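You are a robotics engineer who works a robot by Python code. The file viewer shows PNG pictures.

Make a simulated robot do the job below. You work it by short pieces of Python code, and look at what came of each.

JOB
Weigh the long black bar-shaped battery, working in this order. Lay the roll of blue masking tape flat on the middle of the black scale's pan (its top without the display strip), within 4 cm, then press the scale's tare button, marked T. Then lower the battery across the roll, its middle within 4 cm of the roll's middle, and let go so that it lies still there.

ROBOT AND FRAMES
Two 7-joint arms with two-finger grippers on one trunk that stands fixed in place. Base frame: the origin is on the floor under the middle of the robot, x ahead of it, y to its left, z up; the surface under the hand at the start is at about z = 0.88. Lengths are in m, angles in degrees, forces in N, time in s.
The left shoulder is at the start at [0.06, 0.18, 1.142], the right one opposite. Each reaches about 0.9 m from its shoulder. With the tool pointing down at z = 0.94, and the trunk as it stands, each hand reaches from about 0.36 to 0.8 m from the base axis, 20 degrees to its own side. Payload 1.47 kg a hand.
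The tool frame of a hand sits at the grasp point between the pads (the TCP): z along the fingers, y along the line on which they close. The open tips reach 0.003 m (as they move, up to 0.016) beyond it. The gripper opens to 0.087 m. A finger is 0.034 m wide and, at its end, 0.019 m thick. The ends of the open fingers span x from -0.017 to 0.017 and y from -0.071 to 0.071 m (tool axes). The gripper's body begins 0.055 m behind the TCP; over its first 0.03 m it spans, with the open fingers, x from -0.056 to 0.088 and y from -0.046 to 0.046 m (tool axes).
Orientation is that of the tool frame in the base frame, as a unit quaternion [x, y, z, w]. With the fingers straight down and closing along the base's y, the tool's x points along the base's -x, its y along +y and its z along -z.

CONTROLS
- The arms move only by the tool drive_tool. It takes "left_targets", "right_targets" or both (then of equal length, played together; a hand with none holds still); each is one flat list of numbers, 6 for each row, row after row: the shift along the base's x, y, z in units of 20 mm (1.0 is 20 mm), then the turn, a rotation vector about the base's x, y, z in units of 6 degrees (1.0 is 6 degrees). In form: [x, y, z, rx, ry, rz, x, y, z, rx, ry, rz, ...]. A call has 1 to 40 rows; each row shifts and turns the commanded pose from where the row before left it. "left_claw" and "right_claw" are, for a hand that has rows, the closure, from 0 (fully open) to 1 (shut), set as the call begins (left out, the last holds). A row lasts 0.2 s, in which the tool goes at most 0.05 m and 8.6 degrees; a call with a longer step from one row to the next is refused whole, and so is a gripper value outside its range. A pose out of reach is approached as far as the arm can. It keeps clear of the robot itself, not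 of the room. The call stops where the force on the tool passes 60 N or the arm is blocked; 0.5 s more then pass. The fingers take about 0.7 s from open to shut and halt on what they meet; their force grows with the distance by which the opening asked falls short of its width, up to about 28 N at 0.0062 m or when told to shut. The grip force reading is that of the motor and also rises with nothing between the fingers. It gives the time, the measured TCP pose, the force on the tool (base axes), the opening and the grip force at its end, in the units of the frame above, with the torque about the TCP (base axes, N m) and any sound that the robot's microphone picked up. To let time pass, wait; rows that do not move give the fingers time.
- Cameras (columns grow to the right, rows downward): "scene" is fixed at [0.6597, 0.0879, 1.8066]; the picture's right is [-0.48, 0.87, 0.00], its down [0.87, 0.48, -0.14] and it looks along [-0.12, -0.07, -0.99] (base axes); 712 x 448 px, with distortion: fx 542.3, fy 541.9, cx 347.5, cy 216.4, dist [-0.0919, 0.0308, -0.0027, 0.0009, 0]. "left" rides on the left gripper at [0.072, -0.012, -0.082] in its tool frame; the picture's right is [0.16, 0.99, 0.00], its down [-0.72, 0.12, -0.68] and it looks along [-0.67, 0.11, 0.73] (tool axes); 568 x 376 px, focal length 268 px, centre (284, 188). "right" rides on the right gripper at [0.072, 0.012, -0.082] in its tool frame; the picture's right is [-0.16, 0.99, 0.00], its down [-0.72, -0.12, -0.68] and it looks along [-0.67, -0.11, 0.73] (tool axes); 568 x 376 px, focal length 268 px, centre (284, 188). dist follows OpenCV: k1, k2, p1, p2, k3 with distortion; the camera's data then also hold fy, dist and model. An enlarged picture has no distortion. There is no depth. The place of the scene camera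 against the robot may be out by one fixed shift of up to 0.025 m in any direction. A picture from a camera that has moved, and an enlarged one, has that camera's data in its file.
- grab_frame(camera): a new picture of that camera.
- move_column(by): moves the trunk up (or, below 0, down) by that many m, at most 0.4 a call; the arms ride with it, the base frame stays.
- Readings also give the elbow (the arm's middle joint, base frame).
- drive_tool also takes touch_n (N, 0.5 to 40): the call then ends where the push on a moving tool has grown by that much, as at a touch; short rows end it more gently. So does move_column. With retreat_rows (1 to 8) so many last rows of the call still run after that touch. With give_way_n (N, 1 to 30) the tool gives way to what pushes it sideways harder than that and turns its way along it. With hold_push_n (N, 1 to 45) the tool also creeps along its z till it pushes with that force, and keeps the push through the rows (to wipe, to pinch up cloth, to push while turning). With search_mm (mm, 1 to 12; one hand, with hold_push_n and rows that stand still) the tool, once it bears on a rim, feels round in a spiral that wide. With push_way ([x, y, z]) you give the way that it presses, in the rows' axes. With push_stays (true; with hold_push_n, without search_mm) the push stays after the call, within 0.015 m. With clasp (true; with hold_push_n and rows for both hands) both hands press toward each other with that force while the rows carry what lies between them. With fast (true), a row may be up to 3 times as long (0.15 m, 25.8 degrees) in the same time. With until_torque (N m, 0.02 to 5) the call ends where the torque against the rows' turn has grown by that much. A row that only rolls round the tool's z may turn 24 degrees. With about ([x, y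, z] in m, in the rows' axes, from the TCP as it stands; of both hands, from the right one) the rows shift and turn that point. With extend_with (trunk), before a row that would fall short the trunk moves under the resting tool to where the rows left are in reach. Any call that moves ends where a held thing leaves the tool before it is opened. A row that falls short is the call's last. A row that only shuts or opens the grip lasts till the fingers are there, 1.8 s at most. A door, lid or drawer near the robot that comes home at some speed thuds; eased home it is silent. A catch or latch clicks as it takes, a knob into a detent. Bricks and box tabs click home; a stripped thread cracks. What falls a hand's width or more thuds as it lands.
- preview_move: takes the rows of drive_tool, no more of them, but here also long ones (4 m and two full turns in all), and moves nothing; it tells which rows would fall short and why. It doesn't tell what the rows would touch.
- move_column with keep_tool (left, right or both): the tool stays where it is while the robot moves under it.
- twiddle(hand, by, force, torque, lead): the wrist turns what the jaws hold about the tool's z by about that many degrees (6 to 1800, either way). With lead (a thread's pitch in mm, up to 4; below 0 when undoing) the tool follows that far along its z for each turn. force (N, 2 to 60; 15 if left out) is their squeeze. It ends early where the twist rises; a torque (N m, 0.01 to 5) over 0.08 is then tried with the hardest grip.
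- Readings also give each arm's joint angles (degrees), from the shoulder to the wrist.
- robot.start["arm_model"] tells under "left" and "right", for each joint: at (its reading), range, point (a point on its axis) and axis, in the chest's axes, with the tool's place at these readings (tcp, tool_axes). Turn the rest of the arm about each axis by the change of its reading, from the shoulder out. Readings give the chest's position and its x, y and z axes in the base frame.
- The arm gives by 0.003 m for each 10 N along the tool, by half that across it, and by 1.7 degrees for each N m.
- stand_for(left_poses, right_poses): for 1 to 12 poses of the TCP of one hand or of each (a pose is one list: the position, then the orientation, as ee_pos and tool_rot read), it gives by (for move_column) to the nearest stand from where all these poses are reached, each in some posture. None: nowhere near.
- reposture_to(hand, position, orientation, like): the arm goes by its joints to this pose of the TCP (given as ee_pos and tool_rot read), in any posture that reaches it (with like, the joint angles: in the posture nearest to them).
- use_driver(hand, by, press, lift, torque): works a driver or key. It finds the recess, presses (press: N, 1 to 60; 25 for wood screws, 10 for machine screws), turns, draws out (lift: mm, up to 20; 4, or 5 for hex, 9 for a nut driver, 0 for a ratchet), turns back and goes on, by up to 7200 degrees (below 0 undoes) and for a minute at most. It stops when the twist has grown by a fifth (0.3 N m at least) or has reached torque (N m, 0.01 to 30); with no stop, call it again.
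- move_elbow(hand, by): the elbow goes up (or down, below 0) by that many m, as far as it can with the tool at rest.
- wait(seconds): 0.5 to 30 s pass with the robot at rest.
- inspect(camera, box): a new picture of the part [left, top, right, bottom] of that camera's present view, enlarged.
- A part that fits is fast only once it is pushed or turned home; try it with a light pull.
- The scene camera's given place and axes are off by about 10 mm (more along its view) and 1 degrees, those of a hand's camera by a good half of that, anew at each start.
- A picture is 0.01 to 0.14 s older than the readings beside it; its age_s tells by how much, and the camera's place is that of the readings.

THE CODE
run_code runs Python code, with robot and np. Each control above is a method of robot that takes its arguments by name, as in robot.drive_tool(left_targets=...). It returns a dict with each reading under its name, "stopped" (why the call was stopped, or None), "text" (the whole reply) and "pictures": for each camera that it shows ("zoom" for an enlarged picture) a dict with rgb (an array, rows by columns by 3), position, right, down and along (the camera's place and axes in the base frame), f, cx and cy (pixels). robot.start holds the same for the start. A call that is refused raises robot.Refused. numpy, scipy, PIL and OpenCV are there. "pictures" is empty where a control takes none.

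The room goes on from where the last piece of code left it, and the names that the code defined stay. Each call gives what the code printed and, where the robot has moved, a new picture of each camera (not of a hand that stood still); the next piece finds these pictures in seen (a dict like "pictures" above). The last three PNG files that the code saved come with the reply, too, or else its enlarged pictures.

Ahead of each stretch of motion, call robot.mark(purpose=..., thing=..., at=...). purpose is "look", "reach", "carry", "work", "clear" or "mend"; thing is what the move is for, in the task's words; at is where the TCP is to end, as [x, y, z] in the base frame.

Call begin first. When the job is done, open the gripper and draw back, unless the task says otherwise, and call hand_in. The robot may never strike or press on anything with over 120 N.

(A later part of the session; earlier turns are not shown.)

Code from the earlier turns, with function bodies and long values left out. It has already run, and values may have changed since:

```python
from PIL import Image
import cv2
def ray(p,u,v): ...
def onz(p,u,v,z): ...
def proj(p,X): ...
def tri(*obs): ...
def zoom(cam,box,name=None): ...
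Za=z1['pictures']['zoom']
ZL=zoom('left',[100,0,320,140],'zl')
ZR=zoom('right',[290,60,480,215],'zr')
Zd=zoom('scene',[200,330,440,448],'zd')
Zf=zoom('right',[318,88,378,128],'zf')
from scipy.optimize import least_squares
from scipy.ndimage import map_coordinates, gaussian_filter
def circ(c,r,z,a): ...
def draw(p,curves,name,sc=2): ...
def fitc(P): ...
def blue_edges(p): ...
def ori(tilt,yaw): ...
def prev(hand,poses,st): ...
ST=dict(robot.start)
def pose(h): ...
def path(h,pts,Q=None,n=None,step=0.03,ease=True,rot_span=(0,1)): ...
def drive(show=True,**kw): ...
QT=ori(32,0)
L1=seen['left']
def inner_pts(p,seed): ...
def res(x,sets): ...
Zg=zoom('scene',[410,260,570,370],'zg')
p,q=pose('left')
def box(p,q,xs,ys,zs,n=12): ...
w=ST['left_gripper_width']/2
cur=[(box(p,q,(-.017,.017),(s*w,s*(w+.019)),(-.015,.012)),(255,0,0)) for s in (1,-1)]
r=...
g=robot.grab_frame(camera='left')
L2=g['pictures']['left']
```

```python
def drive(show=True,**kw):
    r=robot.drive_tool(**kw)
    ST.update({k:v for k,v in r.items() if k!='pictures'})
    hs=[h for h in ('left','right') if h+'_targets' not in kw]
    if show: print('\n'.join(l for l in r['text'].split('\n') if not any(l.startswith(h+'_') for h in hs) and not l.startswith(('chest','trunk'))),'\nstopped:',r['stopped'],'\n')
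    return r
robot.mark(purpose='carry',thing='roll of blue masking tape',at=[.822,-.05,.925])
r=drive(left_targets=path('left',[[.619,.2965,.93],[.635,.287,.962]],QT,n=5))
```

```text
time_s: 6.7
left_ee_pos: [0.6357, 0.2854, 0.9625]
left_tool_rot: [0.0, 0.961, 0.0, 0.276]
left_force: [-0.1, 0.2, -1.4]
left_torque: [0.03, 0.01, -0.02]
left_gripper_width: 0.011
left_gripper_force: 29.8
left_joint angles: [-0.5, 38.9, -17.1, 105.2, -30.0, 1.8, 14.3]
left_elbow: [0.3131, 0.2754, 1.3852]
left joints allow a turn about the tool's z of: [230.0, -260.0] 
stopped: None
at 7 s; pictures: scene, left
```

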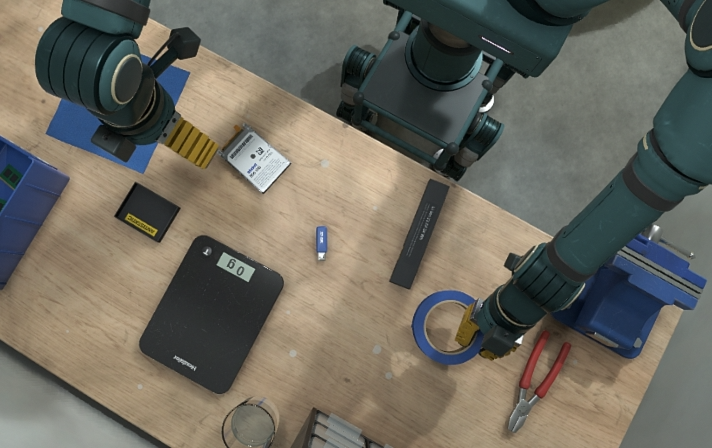

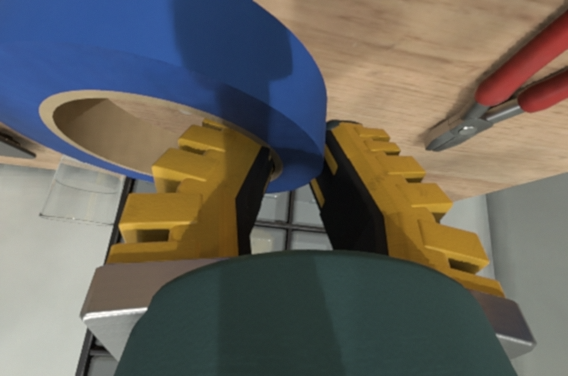

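```python
print('glass',onz(Zd,172,332,.88),onz(Zd,146,371,1.0),onz(Zd,146,291,1.0))
QP=ori(32,-2)
rows=path('left',[[.70,.12,.972],[.765,-.02,.968],[.815,-.051,.952]],QP,step=.027)
t=robot.preview_move(left_targets=rows)['text'];print(t)
if t.startswith('every'):
    r=drive(left_targets=rows)
```

```text
glass [0.9177 0.0582 0.88  ] [0.9064 0.0602 1.    ] [0.8738 0.041  1.    ]
every row is in reach
time_s: 10.1
left_ee_pos: [0.8143, -0.0496, 0.9496]
left_tool_rot: [0.019, 0.961, -0.003, 0.275]
left_force: [0.1, 0.1, -1.1]
left_torque: [0.03, 0.03, -0.01]
left_gripper_width: 0.011
left_gripper_force: 29.9
left_joint angles: [-21.9, 83.2, -16.7, 33.7, -17.1, 40.3, 26.2]
left_elbow: [0.4013, 0.0652, 1.188]
left joints allow a turn about the tool's z of: [210.0, -160.0] 
stopped: None
at 10 s; pictures: scene, left
```

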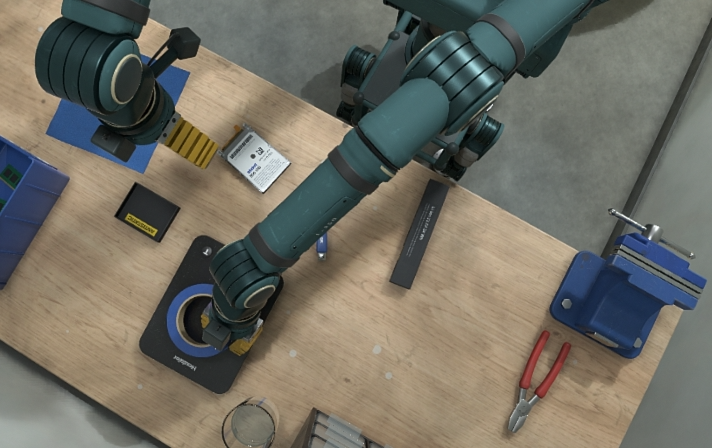

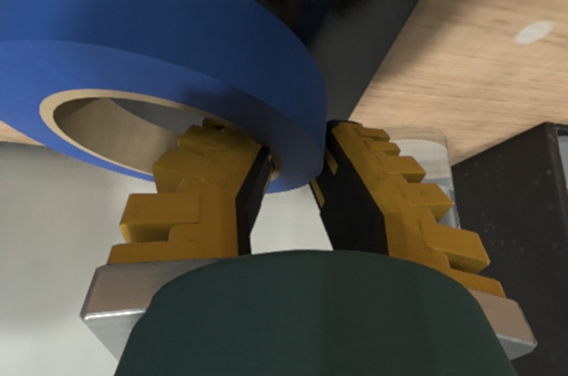

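```python
L3=seen['left']
Zi=zoom('scene',[120,220,300,400],'zi')
def roll_fit(p,z,c0):
    im=p['rgb'].astype(float); b=gaussian_filter(im[...,2]-im[...,0],.8)
    pts=[]
    for a_ in np.linspace(0,2*np.pi,120,endpoint=False):
        rr=np.arange(.02,.056,.0002)
        X=np.stack([c0[0]+rr*np.cos(a_),c0[1]+rr*np.sin(a_),np.full_like(rr,z)],1);uv=proj(p,X)
        s=map_coordinates(b,[uv[:,1],uv[:,0]],order=1);k=np.argmax(s>35)
        if s[k]>35 and k>12 and s[k-10]<-10: pts.append(X[k,:2])
    pts=np.array(pts)
    s=least_squares(lambda x:np.linalg.norm(pts-x[:2],axis=1)-x[2],[*c0,.041],loss='cauchy',f_scale=.0005)
    return s.x,len(pts)
print(roll_fit(Zi,.948,(.815,-.09)))
for z in (.895,.9,.905):
    C=np.array([onz(Za,u,v,z)[:2] for u,v in [(334,26),(551,141),(397,440),(171,323)]])
    print(z,C.mean(0),[onz(Za,u,v,z)[:2] for u,v in [(394,78),(472,119),(456,151),(378,111)]])
print('edge in left',[[onz(L3,u,v,z)[:2] for u,v in [(418,0),(352,112)]] for z in (.892,.896,.9)])
```

```text
(array([ 0.8109, -0.0897,  0.0427]), 74)
0.895 [ 0.8037 -0.0927] [array([ 0.7042, -0.1279]), array([ 0.7025, -0.066 ]), array([ 0.7269, -0.0646]), array([ 0.7293, -0.1259])]
0.9 [ 0.8029 -0.0917] [array([ 0.704 , -0.1267]), array([ 0.7022, -0.0652]), array([ 0.7265, -0.0637]), array([ 0.7289, -0.1247])]
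0.905 [ 0.8022 -0.0907] [array([ 0.7037, -0.1255]), array([ 0.702 , -0.0643]), array([ 0.7261, -0.0629]), array([ 0.7285, -0.1235])]
edge in left [[array([ 0.7763, -0.012 ]), array([ 0.8469, -0.0103])], [array([ 0.7733, -0.014 ]), array([ 0.8408, -0.0124])], [array([ 0.7703, -0.016 ]), array([ 0.8346, -0.0145])]]
at 10 s; pictures: zi.png
```

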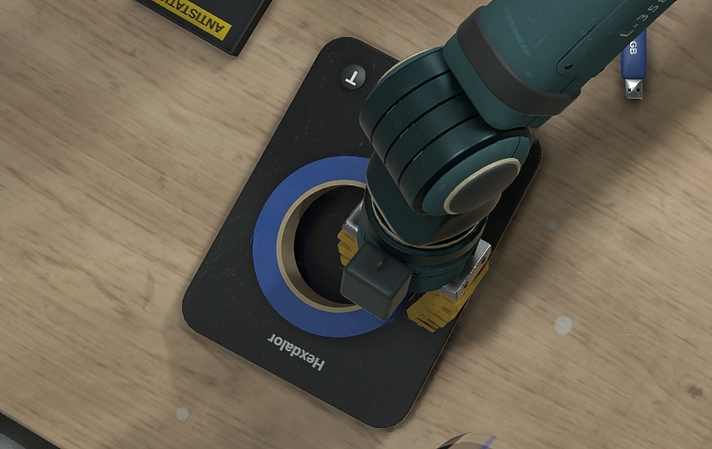

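```python
rows=path('left',[[.822,-.0505,.941],[.825,-.051,.932]],QP,n=4,ease=False)+[0,0,-.1,0,0,0]*11
t=robot.preview_move(left_targets=rows)['text'];print(t)
if t.startswith('every'):
    r=drive(left_targets=rows,touch_n=2.5)
```

```text
every row is in reach
time_s: 13.1
left_ee_pos: [0.8262, -0.0511, 0.9219]
left_tool_rot: [0.017, 0.961, -0.01, 0.277]
left_force: [-0.1, -0.4, 0.0]
left_torque: [-0.02, 0.03, 0.02]
left_gripper_width: 0.0108
left_gripper_force: 30.2
left_joint angles: [-18.8, 91.4, -15.4, 20.2, -16.2, 44.4, 24.0]
left_elbow: [0.4089, 0.0619, 1.1368]
left joints allow a turn about the tool's z of: [200.0, -150.0]
stopped in row 12 (left hand): the force on the tool changed by as much as was asked; the commanded pose now lies on the row's line, as far along as the tool got 
stopped: stopped in row 12 (left hand): the force on the tool changed by as much as was asked; the commanded pose now lies on the row's line, as far along as the tool got
at 13 s; pictures: scene, left
```

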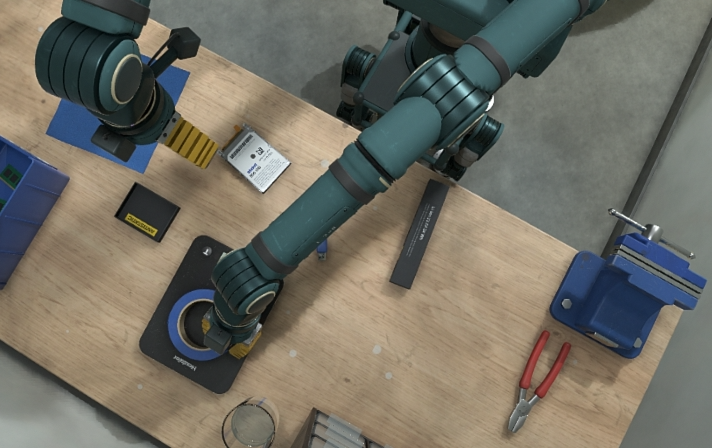

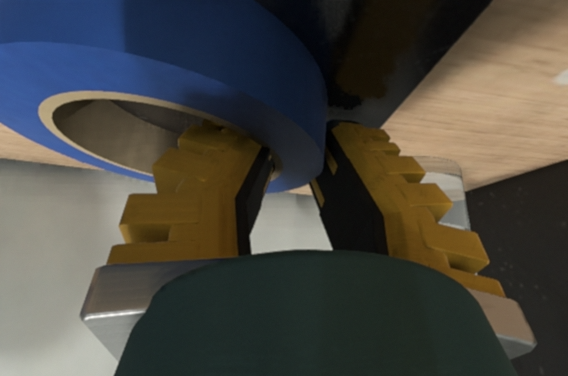

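```python
robot.mark(purpose='clear',thing='roll of blue masking tape',at=[.805,-.049,.965])
r=drive(left_targets=[0]*6,left_claw=0.48)
r=drive(left_targets=path('left',[[.820,-.051,.943],[.805,-.049,.966]],QP,n=4))
print(roll_fit(zoom('scene',[120,220,300,400]),.921,(.825,-.09)))
QB=ori(35,6.5)
rl=path('left',[[.70,.02,.985],[.57,.11,.98],[.497,.129,.955]],QB,n=15)
rr=[0.]*18+path('right',[[.68,-.18,1.05],[.72,-.158,.955]],ori(0,0),n=12)
print(robot.preview_move(left_targets=rl,right_targets=rr)['text'])
```

```text
time_s: 13.8
left_ee_pos: [0.8262, -0.0512, 0.9219]
left_tool_rot: [0.017, 0.961, -0.01, 0.277]
left_force: [0.2, -0.3, -1.0]
left_mean force: [-0.32, -0.34, 0.28]
left_torque: [-0.01, 0.0, 0.0]
left_gripper_width: 0.0463
left_gripper_force: 4.2
left_joint angles: [-18.8, 91.4, -15.4, 20.2, -16.2, 44.4, 24.0]
left_elbow: [0.4089, 0.0619, 1.1368]
left joints allow a turn about the tool's z of: [200.0, -150.0] 
stopped: None 

time_s: 15.0
left_ee_pos: [0.8025, -0.0488, 0.9681]
left_tool_rot: [0.017, 0.961, 0.0, 0.277]
left_force: [0.3, -0.5, 0.5]
left_torque: [-0.01, -0.01, 0.0]
left_gripper_width: 0.0463
left_gripper_force: 4.2
left_joint angles: [-24.3, 78.0, -18.1, 42.6, -17.7, 37.3, 28.3]
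left_elbow: [0.3972, 0.0606, 1.2296]
left joints allow a turn about the tool's z of: [210.0, -160.0] 
stopped: None 

(array([ 0.8212, -0.0914,  0.0426]), 79)
every row is in reach
at 15 s; pictures: scene, left, 038_zoom.png
```

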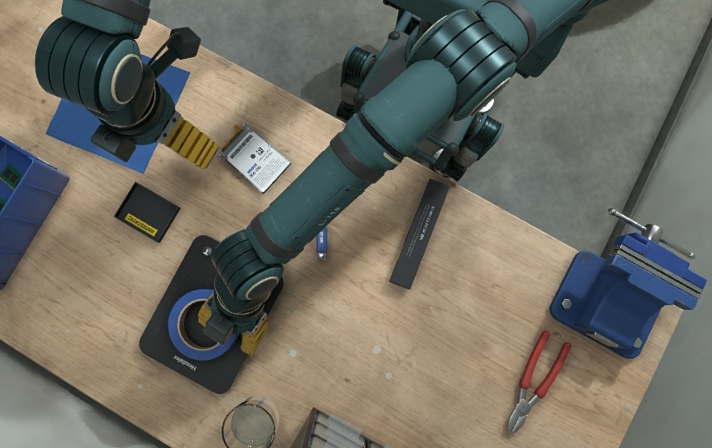

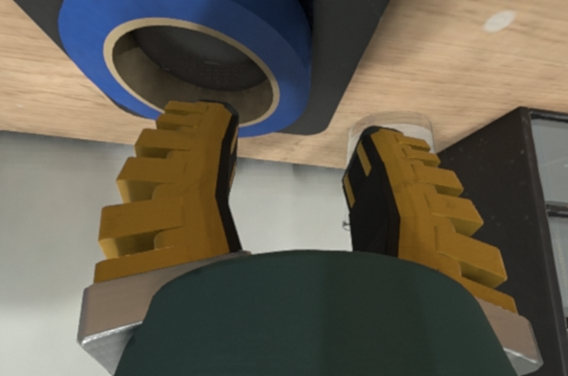

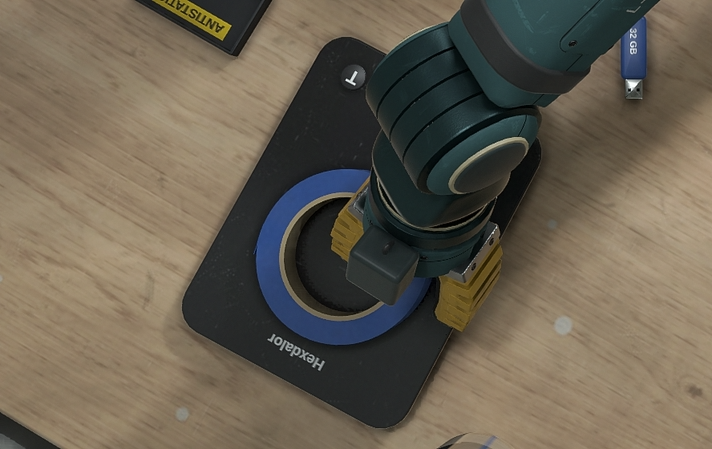

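```python
L4=seen['left']
robot.mark(purpose='reach',thing='long black bar-shaped battery',at=[.497,.129,.955])
r=drive(left_targets=path('left',[[.70,.02,.985],[.57,.11,.98],[.497,.129,.955]],QB,n=13),left_claw=0.22)
Zj=zoom('scene',[120,220,300,400],'zj')
robot.mark(purpose='reach',thing="scale's tare button, marked T",at=[.72,-.158,.95])
r=drive(right_targets=path('right',[[.69,-.175,1.04],[.72,-.158,.95]],ori(0,0),n=10),right_claw=1.0)
```

```text
time_s: 17.9
left_ee_pos: [0.4976, 0.1272, 0.955]
left_tool_rot: [-0.053, 0.952, 0.015, 0.301]
left_force: [0.8, -0.4, 0.7]
left_torque: [0.02, 0.01, 0.0]
left_gripper_width: 0.0693
left_gripper_force: 2.7
left_joint angles: [-54.5, 52.2, -52.7, 135.5, -15.3, -21.7, 40.9]
left_elbow: [0.2604, 0.0362, 1.4156]
left joints allow a turn about the tool's z of: [120.0, -290.0] 
stopped: None 

time_s: 20.3
right_ee_pos: [0.7218, -0.1551, 0.9524]
right_tool_rot: [0.001, 1.0, -0.003, -0.001]
right_force: [-0.4, 0.9, -0.3]
right_torque: [-0.01, 0.02, -0.01]
right_gripper_width: 0.0
right_gripper_force: 18.7
right_joint angles: [-5.1, 65.5, -7.2, 52.7, -15.4, 63.7, 9.2]
right_elbow: [0.4088, -0.194, 1.2637]
right joints allow a turn about the tool's z of: [180.0, -190.0] 
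stopped: None
at 20 s; pictures: scene, right, left, zj.png
```

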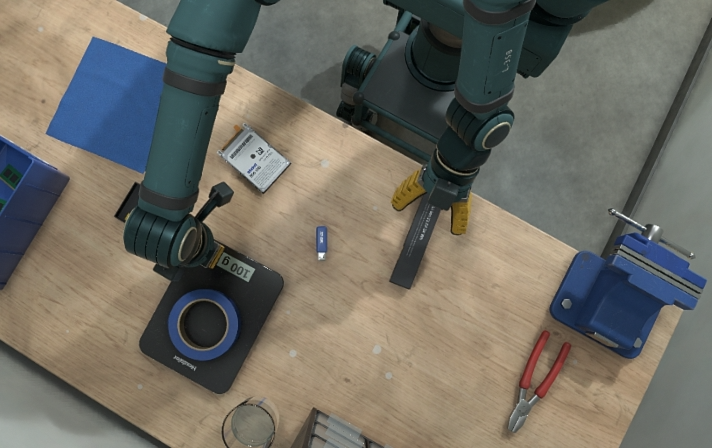

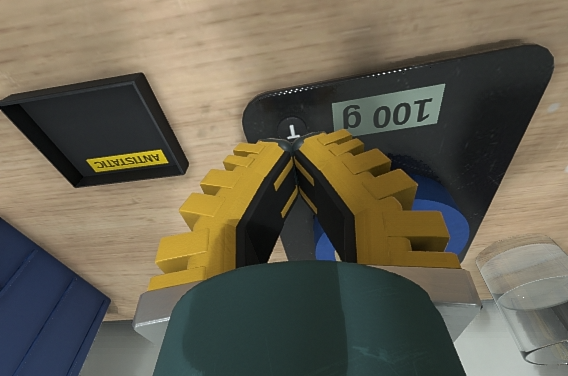

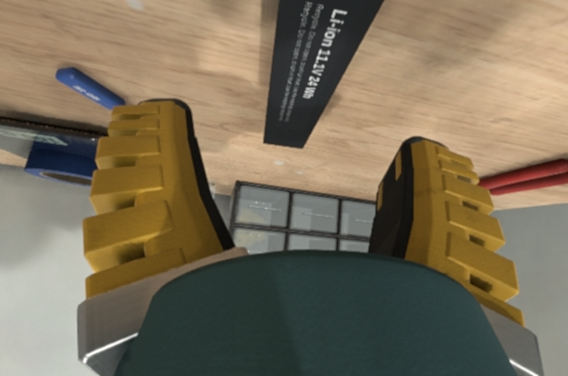

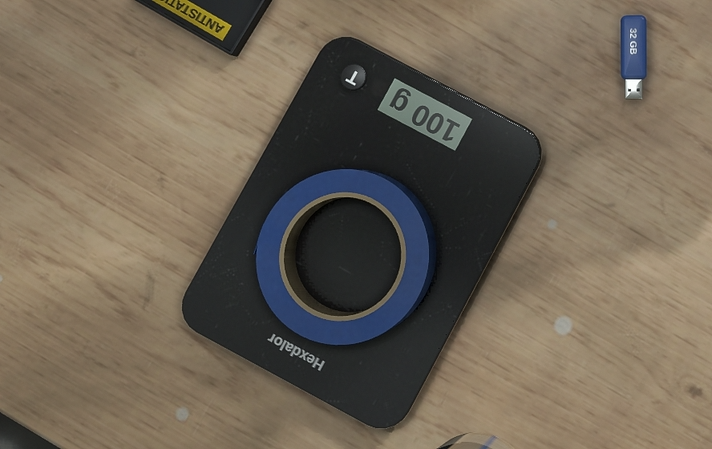

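```python
R1=seen['right'];L5=seen['left']
ZR3=zoom('right',[245,100,345,170],'zr3')
print(ZR3['position'],R1['position'],ZR3['along'])
print('T',tri((Zf,196,222),(R1,292,130)))
print('disp',tri((Zf,362,115),(R1,332,103)),tri((ZR,323,79),(R1,444,83)),tri((ZR,320,118),(R1,437,123)))
p,q=pose('right')
for z in (0,.008,.016):
    print(z,proj(ZR3,p+q.apply([[.017,0,z],[0,0,z],[-.017,0,z]])).round(0).tolist())
Zk=zoom('scene',[150,210,270,300],'zk')
```

```text
[ 0.649  -0.1461  1.0345] [ 0.649  -0.1461  1.0345] [ 0.6706 -0.1128 -0.7332]
T (array([ 0.721 , -0.1544,  0.9116]), [0.0003, 0.0003])
disp (array([ 0.6998, -0.1351,  0.9299]), [0.0008, 0.0008]) (array([ 0.7324, -0.0558,  0.8604]), [0.0002, 0.0002]) (array([ 0.7541, -0.0586,  0.8703]), [0.0015, 0.0015])
0 [[233.0, 263.0], [267.0, 446.0], [295.0, 594.0]]
0.008 [[233.0, 200.0], [265.0, 379.0], [292.0, 527.0]]
0.016 [[232.0, 143.0], [263.0, 319.0], [289.0, 466.0]]
at 20 s; pictures: zr3.png, zk.png
```

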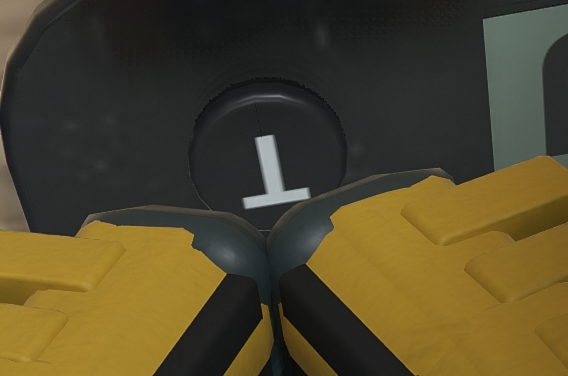

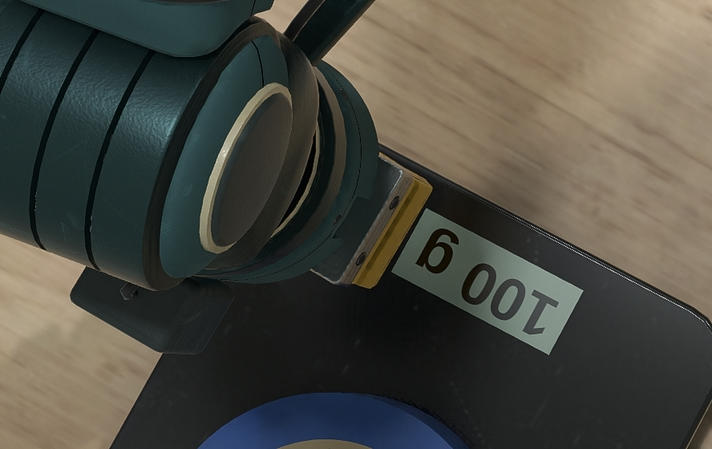

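```python
for z in (.894,.898,.902,.906):
    a0=[onz(ZR,u,v,z)[:2] for u,v in [(214,97),(323,79),(320,118)]]
    a1=[onz(ZR3,483,19,z)[:2]]+[onz(R1,u,v,z)[:2] for u,v in [(444.5,83),(437,123)]]
    print(z,a0,np.linalg.norm(a0[0]-a0[1]).round(4),a1,np.linalg.norm(a1[0]-a1[1]).round(4))
    print('   T',onz(Zf,196,222,z+.003),onz(ZR3,268,163,z+.003),np.linalg.norm(onz(ZR3,189,168,z)-onz(ZR3,347,145,z)).round(4))
print('bat',[[onz(L5,u,v,z)[:2] for u,v in [(263,143),(303,149),(384,0),(276,0)]] for z in (.894,.898,.902)])
print(tri((ZL,85,119),(L5,263,143)),tri((ZL,173,122),(L5,303,149)))
ZL5=zoom('left',[0,100,130,190],'zl5')
Zm=zoom('scene',[360,150,510,300],'zm')
```

```text
0.894 [array([ 0.7165, -0.128 ]), array([ 0.7155, -0.0685]), array([ 0.7392, -0.0671])] 0.0595 [array([ 0.7187, -0.1314]), array([ 0.7165, -0.073 ]), array([ 0.7402, -0.0717])] 0.0584
   T [ 0.7285 -0.1525  0.897 ] [ 0.7302 -0.1553  0.897 ] 0.0177
0.898 [array([ 0.7145, -0.1288]), array([ 0.7135, -0.07  ]), array([ 0.737 , -0.0686])] 0.0589 [array([ 0.7167, -0.1318]), array([ 0.7146, -0.0751]), array([ 0.7377, -0.0738])] 0.0568
   T [ 0.7263 -0.1531  0.901 ] [ 0.7278 -0.1551  0.901 ] 0.0171
0.902 [array([ 0.7125, -0.1296]), array([ 0.7115, -0.0715]), array([ 0.7347, -0.0701])] 0.0582 [array([ 0.7148, -0.1322]), array([ 0.7126, -0.0771]), array([ 0.7351, -0.0759])] 0.0551
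   T [ 0.7242 -0.1536  0.905 ] [ 0.7255 -0.1548  0.905 ] 0.0166
0.906 [array([ 0.7105, -0.1305]), array([ 0.7095, -0.0729]), array([ 0.7325, -0.0716])] 0.0575 [array([ 0.7128, -0.1326]), array([ 0.7107, -0.0792]), array([ 0.7325, -0.078 ])] 0.0534
   T [ 0.722  -0.1542  0.909 ] [ 0.7231 -0.1545  0.909 ] 0.0161
bat [[array([0.6144, 0.132 ]), array([0.6117, 0.1676]), array([0.4632, 0.1497]), array([0.4753, 0.1139])], [array([0.6042, 0.1307]), array([0.6017, 0.1648]), array([0.4601, 0.1476]), array([0.4716, 0.1135])], [array([0.5941, 0.1295]), array([0.5917, 0.1619]), array([0.4569, 0.1456]), array([0.4679, 0.1131])]]
(array([0.611 , 0.1316, 0.8953]), [0.0001, 0.0001]) (array([0.6065, 0.1665, 0.8959]), [0.0004, 0.0004])
at 20 s; pictures: zl5.png, zm.png
```

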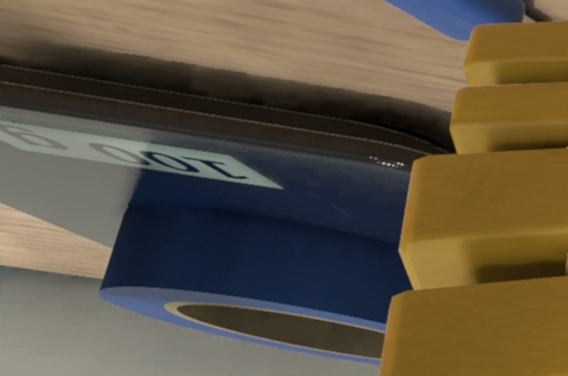

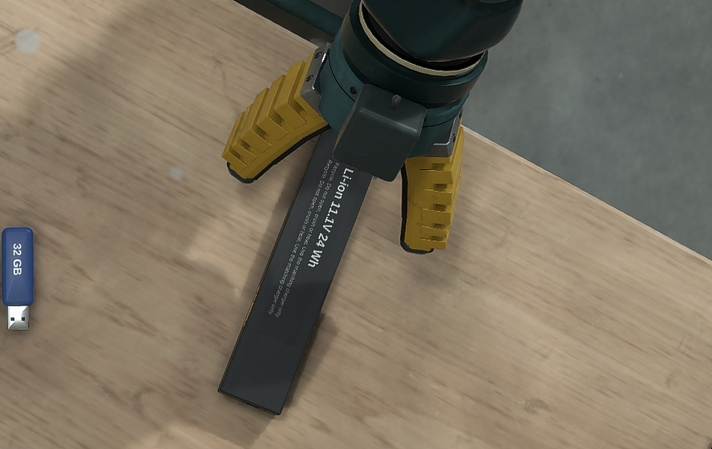

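```python
robot.mark(purpose='work',thing="scale's tare button, marked T",at=[.728,-.157,.913])
p,q=pose('right')
cmd=np.array([.72,-.158,.95])
d=(np.array([.728,-.157,.924])-cmd)/.02
rows=[]
for fx,fz in ((.35,.2),(.3,.2),(.2,.2),(.1,.2),(.05,.2)):
    rows+=[float(d[0]*fx),float(d[1]*fx),float(d[2]*fz),0,0,0]
rows+=[0,0,-.1,0,0,0]*11+[0,0,.4,0,0,0]+[0,0,.7,0,0,0]+[0,0,.6,0,0,0]
r=drive(right_targets=rows,touch_n=5,retreat_rows=3)
```

```text
time_s: 24.9
right_ee_pos: [0.7276, -0.1566, 0.945]
right_tool_rot: [0.0, 1.0, -0.003, 0.0]
right_force: [-0.6, -0.9, 0.3]
right_torque: [-0.02, -0.03, 0.02]
right_gripper_width: 0.0
right_gripper_force: 18.9
right_joint angles: [-4.6, 67.8, -7.1, 49.0, -15.2, 64.9, 8.6]
right_elbow: [0.4096, -0.193, 1.2476]
right joints allow a turn about the tool's z of: [180.0, -190.0]
a touch in row 15; it went on from row 17
heard: click 
stopped: None
at 25 s; pictures: scene, right
```

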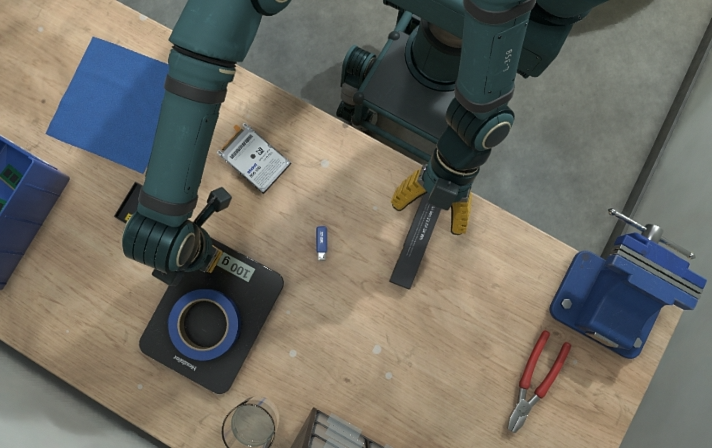

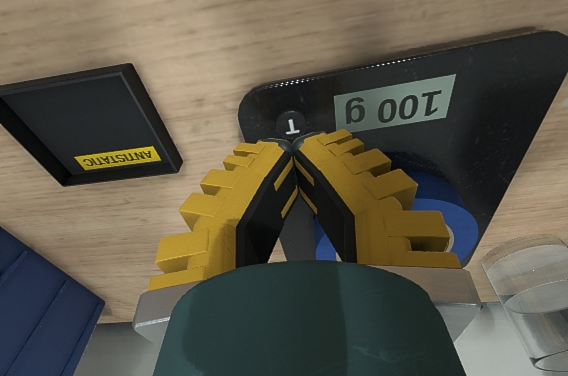

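```python
r=robot.wait(seconds=1.0)
print([l for l in r['text'].split('\n') if 'heard' in l or 'time' in l])
Zk=zoom('scene',[150,210,270,300],'zk')
```

```text
['time_s: 25.9']
at 26 s; pictures: scene, zk.png
```

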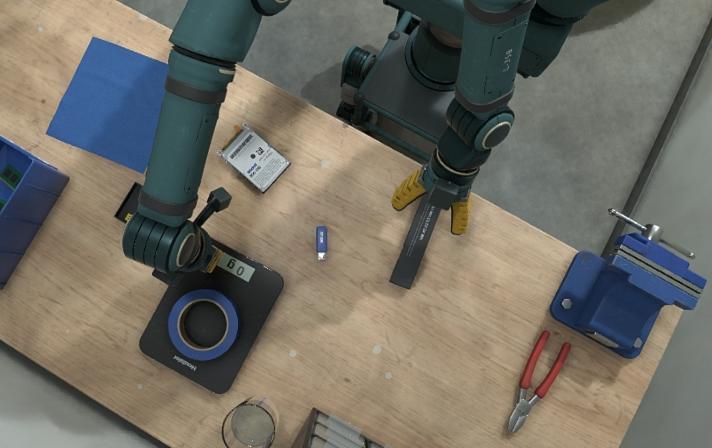

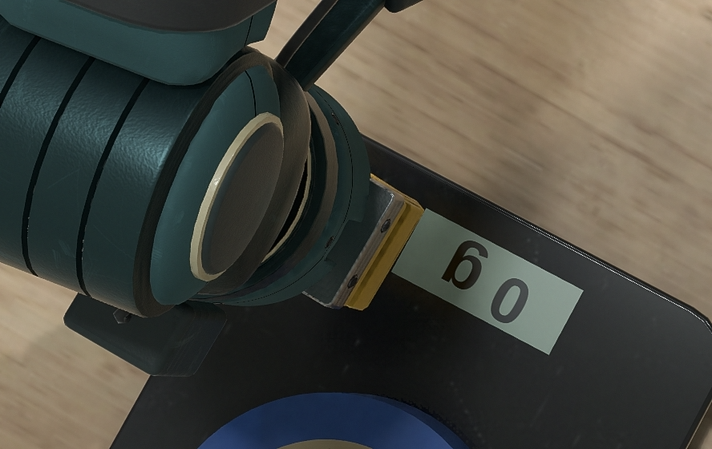

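```python
robot.mark(purpose='clear',thing="scale's tare button, marked T",at=[.62,-.225,1.15])
r=drive(right_targets=path('right',[[.705,-.172,1.02],[.62,-.225,1.15]],ori(0,0),n=9),right_claw=0.0)
QB=ori(35,7)
robot.mark(purpose='reach',thing='long black bar-shaped battery',at=[.5065,.131,.9025])
r=drive(left_targets=path('left',[[.504,.1305,.93],[.5065,.131,.9025]],QB,n=7),touch_n=4)
if r['stopped'] is None:
    r=drive(left_targets=[0]*6,left_claw=1.0)
```

```text
time_s: 28.1
right_ee_pos: [0.626, -0.224, 1.1521]
right_tool_rot: [0.001, 1.0, 0.002, 0.001]
right_force: [0.7, -0.5, -0.3]
right_torque: [0.03, 0.0, 0.03]
right_gripper_width: 0.0873
right_gripper_force: 0.0
right_joint angles: [-7.8, 34.3, -8.2, 75.1, -16.1, 71.7, 6.2]
right_elbow: [0.2967, -0.2508, 1.4173]
right joints allow a turn about the tool's z of: [200.0, -190.0] 
stopped: None 

time_s: 30.6
left_ee_pos: [0.5054, 0.1306, 0.9017]
left_tool_rot: [-0.057, 0.952, 0.017, 0.301]
left_force: [-0.1, -0.6, -0.1]
left_torque: [-0.02, -0.01, -0.02]
left_gripper_width: 0.0693
left_gripper_force: 3.3
left_joint angles: [-48.8, 60.7, -48.6, 132.3, -12.3, -27.5, 41.7]
left_elbow: [0.2991, 0.0166, 1.3689]
left joints allow a turn about the tool's z of: [290.0, -290.0] 
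stopped: None 

time_s: 32.0
left_ee_pos: [0.506, 0.1293, 0.9042]
left_tool_rot: [-0.057, 0.951, 0.02, 0.302]
left_force: [-1.4, -1.3, 3.6]
left_mean force: [-0.36, 0.01, 2.3]
left_torque: [0.05, 0.0, 0.03]
left_gripper_width: 0.0304
left_gripper_force: 28.4
left_joint angles: [-49.2, 60.8, -48.9, 132.4, -12.0, -27.4, 41.6]
left_elbow: [0.2976, 0.0158, 1.3675]
left joints allow a turn about the tool's z of: [290.0, -290.0] 
stopped: None
at 32 s; pictures: scene, right, left
```

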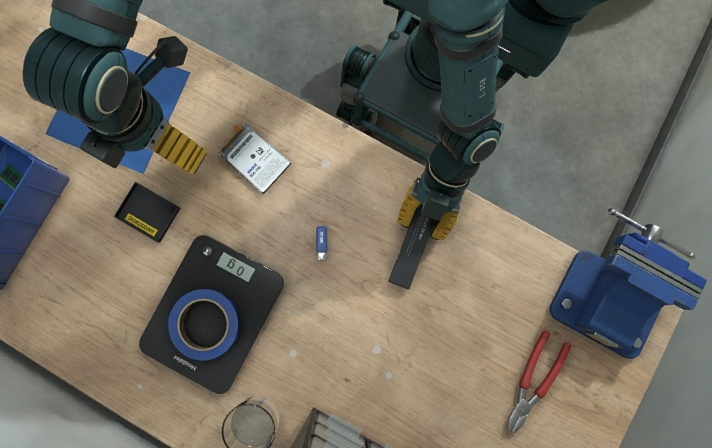

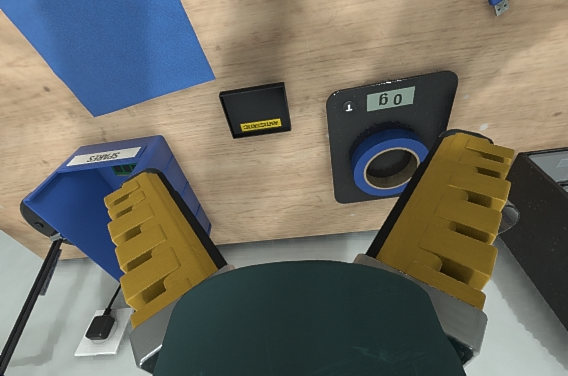

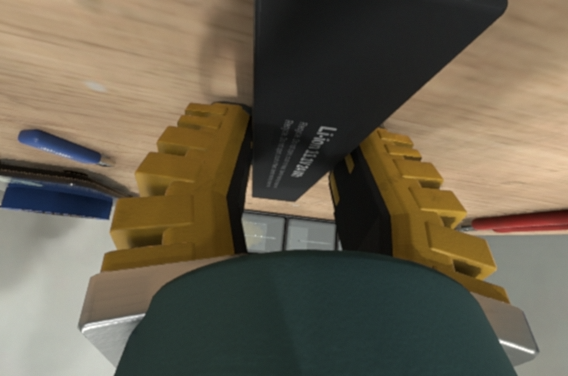

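```python
L6=seen['left']
QE=ori(35,-19)
robot.mark(purpose='carry',thing='long black bar-shaped battery',at=[.810,-.093,.945])
print(prev('left',[([.52,.125,.96],QB),([.66,.0,.995],ori(35,-8)),([.803,-.09,.972],QE),([.812,-.094,.94],QE)],ST))
r=drive(left_targets=path('left',[[.508,.129,.93],[.522,.121,.962]],QB,n=4))
L7=robot.grab_frame(camera='left')['pictures']['left']
T=cv2.cvtColor(L6['rgb'],cv2.COLOR_RGB2GRAY)[110:182,268:335]
m=cv2.matchTemplate(cv2.cvtColor(L7['rgb'],cv2.COLOR_RGB2GRAY),T,cv2.TM_CCOEFF_NORMED);_,mx,_,loc=cv2.minMaxLoc(m);print(mx,loc)
if r['stopped'] is None and abs(loc[0]-268)<6 and abs(loc[1]-110)<8 and ST['left_gripper_width']>.027:
    rows=path('left',[[.62,.04,.992],[.74,-.058,.99],[.803,-.09,.972]],QE,step=.026)
    t=robot.preview_move(left_targets=rows)['text'];print(t)
    if t.startswith('every'): r=drive(left_targets=rows)
    Zn=zoom('scene',[120,220,300,400],'zn');ZR5=zoom('right',[310,60,480,215],'zr5')
```

```text
every row is in reach
time_s: 33.3
left_ee_pos: [0.5226, 0.1208, 0.9594]
left_tool_rot: [-0.058, 0.953, 0.017, 0.295]
left_force: [0.6, 0.1, -2.2]
left_torque: [0.01, 0.0, 0.0]
left_gripper_width: 0.0297
left_gripper_force: 27.4
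left_joint angles: [-52.5, 51.4, -50.7, 130.5, -14.6, -16.4, 40.0]
left_elbow: [0.2657, 0.0452, 1.4127]
left joints allow a turn about the tool's z of: [130.0, -290.0] 
stopped: None 

0.9730600118637085 (268, 110)
every row is in reach
time_s: 36.6
left_ee_pos: [0.8018, -0.0914, 0.9746]
left_tool_rot: [0.157, 0.939, -0.053, 0.301]
left_force: [0.1, 0.2, -1.7]
left_torque: [0.0, 0.03, 0.0]
left_gripper_width: 0.0299
left_gripper_force: 27.7
left_joint angles: [-20.0, 76.6, -3.7, 43.8, -24.2, 32.0, 12.6]
left_elbow: [0.4013, 0.0824, 1.229]
left joints allow a turn about the tool's z of: [200.0, -190.0] 
stopped: None
at 37 s; pictures: scene, left, zn.png, zr5.png
```

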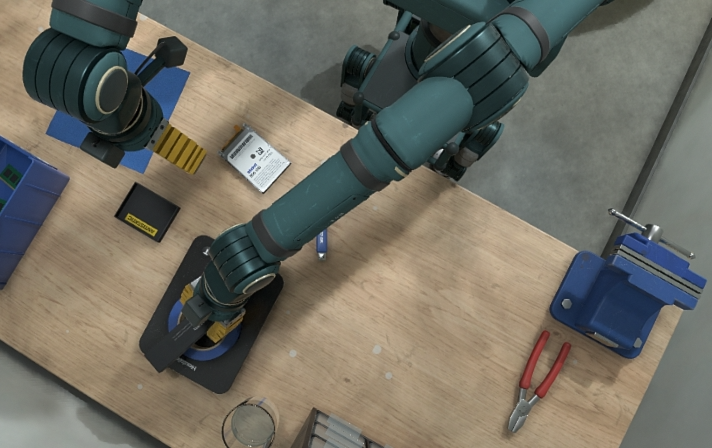

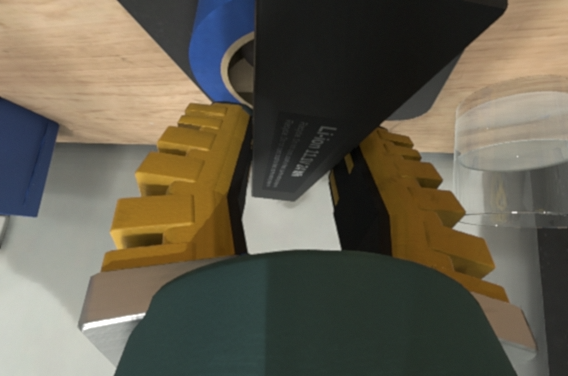

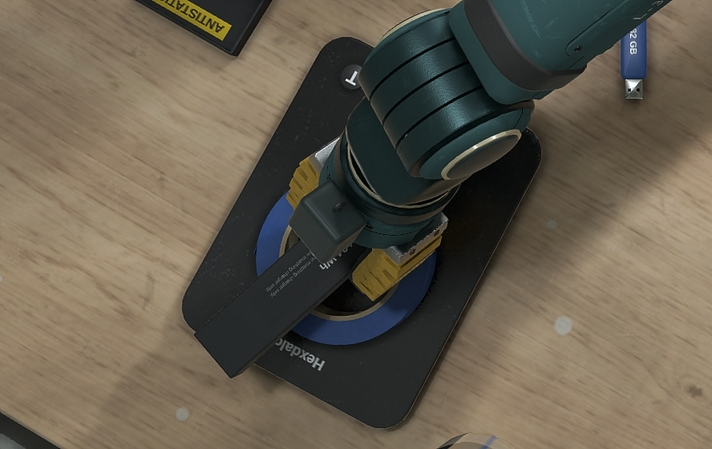

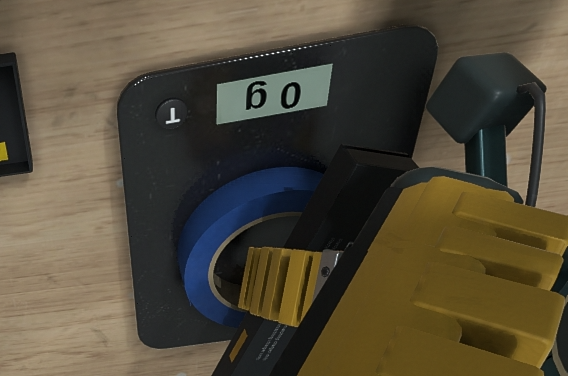

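```python
zt=.968
e=(onz(Zn,194,335,zt)+onz(Zn,232,377,zt))/2
u=np.array([np.cos(np.radians(-19)),np.sin(np.radians(-19)),0])
mid=e-u*.0938; off=np.array([.8212,-.0914])-mid[:2];print(e,mid,off)
p,q=pose('left')
tgt=p[:2]+off;print(tgt)
assert np.linalg.norm(tgt-np.array([.810,-.093]))<.008
rows=path('left',[[*(p[:2]+.8*off),.963],[*tgt,.954]],None,n=4,ease=False)+[0,0,-.1,0,0,0]*10
t=robot.preview_move(left_targets=rows)['text'];print(t)
if t.startswith('every'):
    r=drive(left_targets=rows,touch_n=2.5)
    ZR5=zoom('right',[310,60,480,215],'zr5')
```

```text
[ 0.904  -0.1206  0.968 ] [ 0.8153 -0.0901  0.968 ] [ 0.0059 -0.0013]
[ 0.8077 -0.0927]
every row is in reach
time_s: 38.9
left_ee_pos: [0.8097, -0.0903, 0.9485]
left_tool_rot: [0.157, 0.939, -0.053, 0.301]
left_force: [0.2, 0.2, 0.7]
left_torque: [-0.02, -0.04, -0.02]
left_gripper_width: 0.0299
left_gripper_force: 27.9
left_joint angles: [-18.6, 81.4, -3.0, 38.1, -23.9, 32.5, 11.0]
left_elbow: [0.4062, 0.0773, 1.2005]
left joints allow a turn about the tool's z of: [190.0, -180.0]
stopped in row 9 (left hand): the force on the tool changed by as much as was asked; the commanded pose now lies on the row's line, as far along as the tool got 
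stopped: stopped in row 9 (left hand): the force on the tool changed by as much as was asked; the commanded pose now lies on the row's line, as far along as the tool got
at 39 s; pictures: scene, left, zr5.png
```

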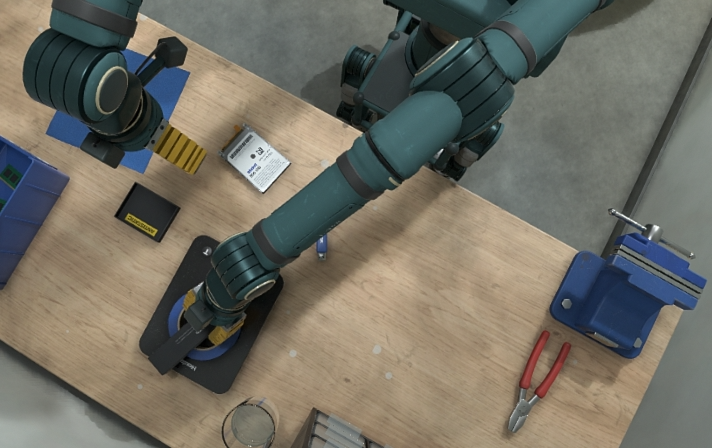

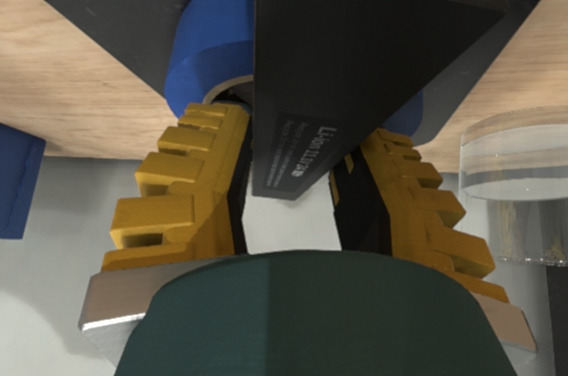

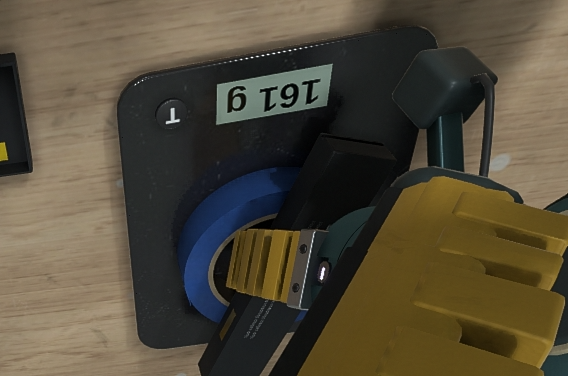

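```python
robot.mark(purpose='clear',thing='long black bar-shaped battery',at=[.66,.08,1.08])
r=drive(left_targets=[0]*6,left_claw=0.0)
rows=path('left',[[.79,-.084,.995],[.74,-.03,1.05],[.66,.08,1.08]],ori(25,-8),n=11,rot_span=(.25,1))
t=robot.preview_move(left_targets=rows)['text'];print(t)
if t.startswith('every'):
    r=drive(left_targets=rows)
Zo=zoom('scene',[120,220,300,400],'zo')
robot.wait(seconds=2)
Zp=zoom('scene',[120,220,300,400],'zp')
```

```text
time_s: 40.0
left_ee_pos: [0.8098, -0.0903, 0.9484]
left_tool_rot: [0.157, 0.939, -0.053, 0.302]
left_force: [-0.8, 0.0, -0.3]
left_mean force: [-0.09, -0.13, -0.06]
left_torque: [0.04, -0.01, -0.01]
left_gripper_width: 0.0872
left_gripper_force: 0.0
left_joint angles: [-18.6, 81.4, -3.1, 38.2, -23.9, 32.5, 11.1]
left_elbow: [0.4062, 0.0773, 1.2005]
left joints allow a turn about the tool's z of: [190.0, -180.0] 
stopped: None 

every row is in reach
time_s: 42.8
left_ee_pos: [0.6587, 0.0815, 1.0797]
left_tool_rot: [0.067, 0.974, -0.014, 0.216]
left_force: [-0.5, -0.1, 1.4]
left_torque: [-0.02, 0.01, 0.01]
left_gripper_width: 0.0872
left_gripper_force: 0.1
left_joint angles: [-22.6, 38.3, -13.4, 93.0, -24.3, 30.3, 20.1]
left_elbow: [0.2972, 0.1873, 1.4165]
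left joints allow a turn about the tool's z of: [220.0, -210.0] 
stopped: None
at 45 s; pictures: scene, left, zo.png, zp.png
```

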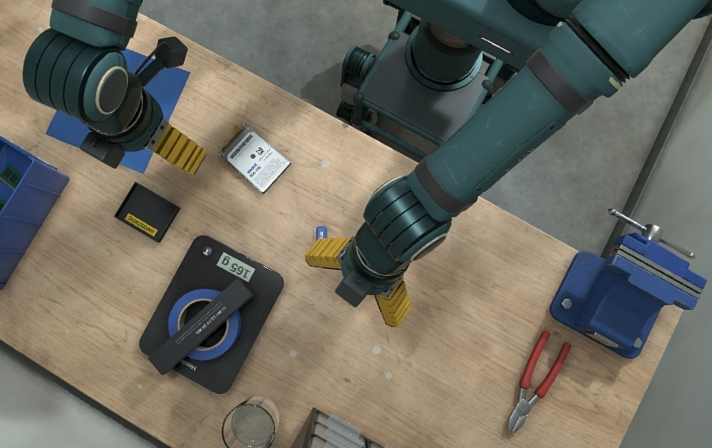

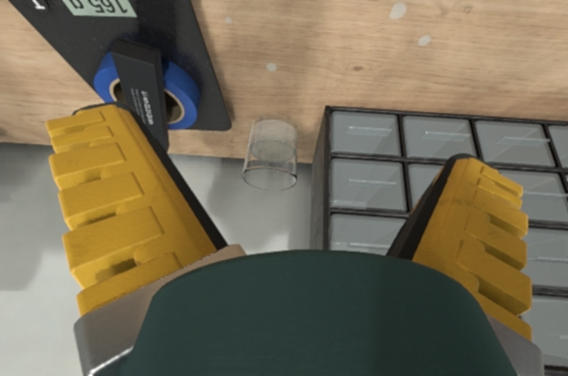

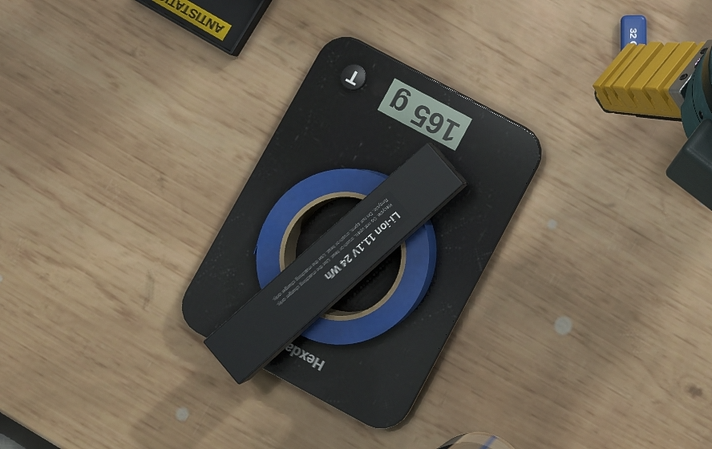

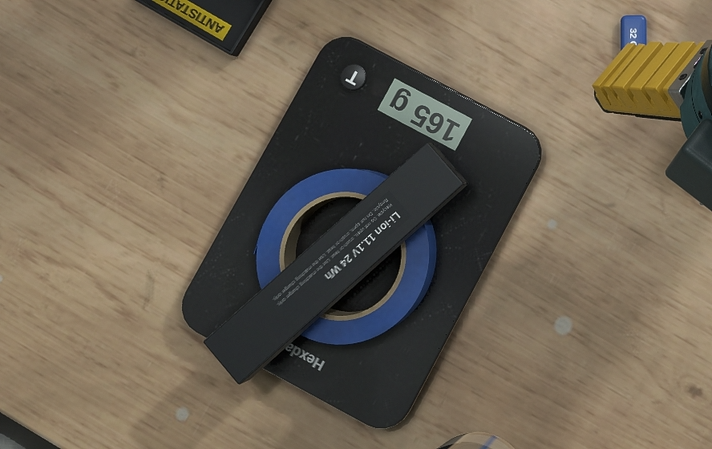

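```python
c,_=roll_fit(Zp,.921,(.821,-.091))
b=np.mean([onz(Zp,u,v,.94)[:2] for u,v in [(203,342),(240,384),(463,185),(427,145)]],0)
print('roll',c,'to pan middle',np.linalg.norm(c[:2]-[.828,-.091]),'battery',b,'to roll',np.linalg.norm(b-c[:2]))
```

```text
roll [ 0.8209 -0.0914  0.0426] to pan middle 0.007149096891206589 battery [ 0.824  -0.0896] to roll 0.0036358561062334854
at 45 s; pictures: none, as the robot has not moved
```

Request:
hand_in()

```text
Handed in.
```

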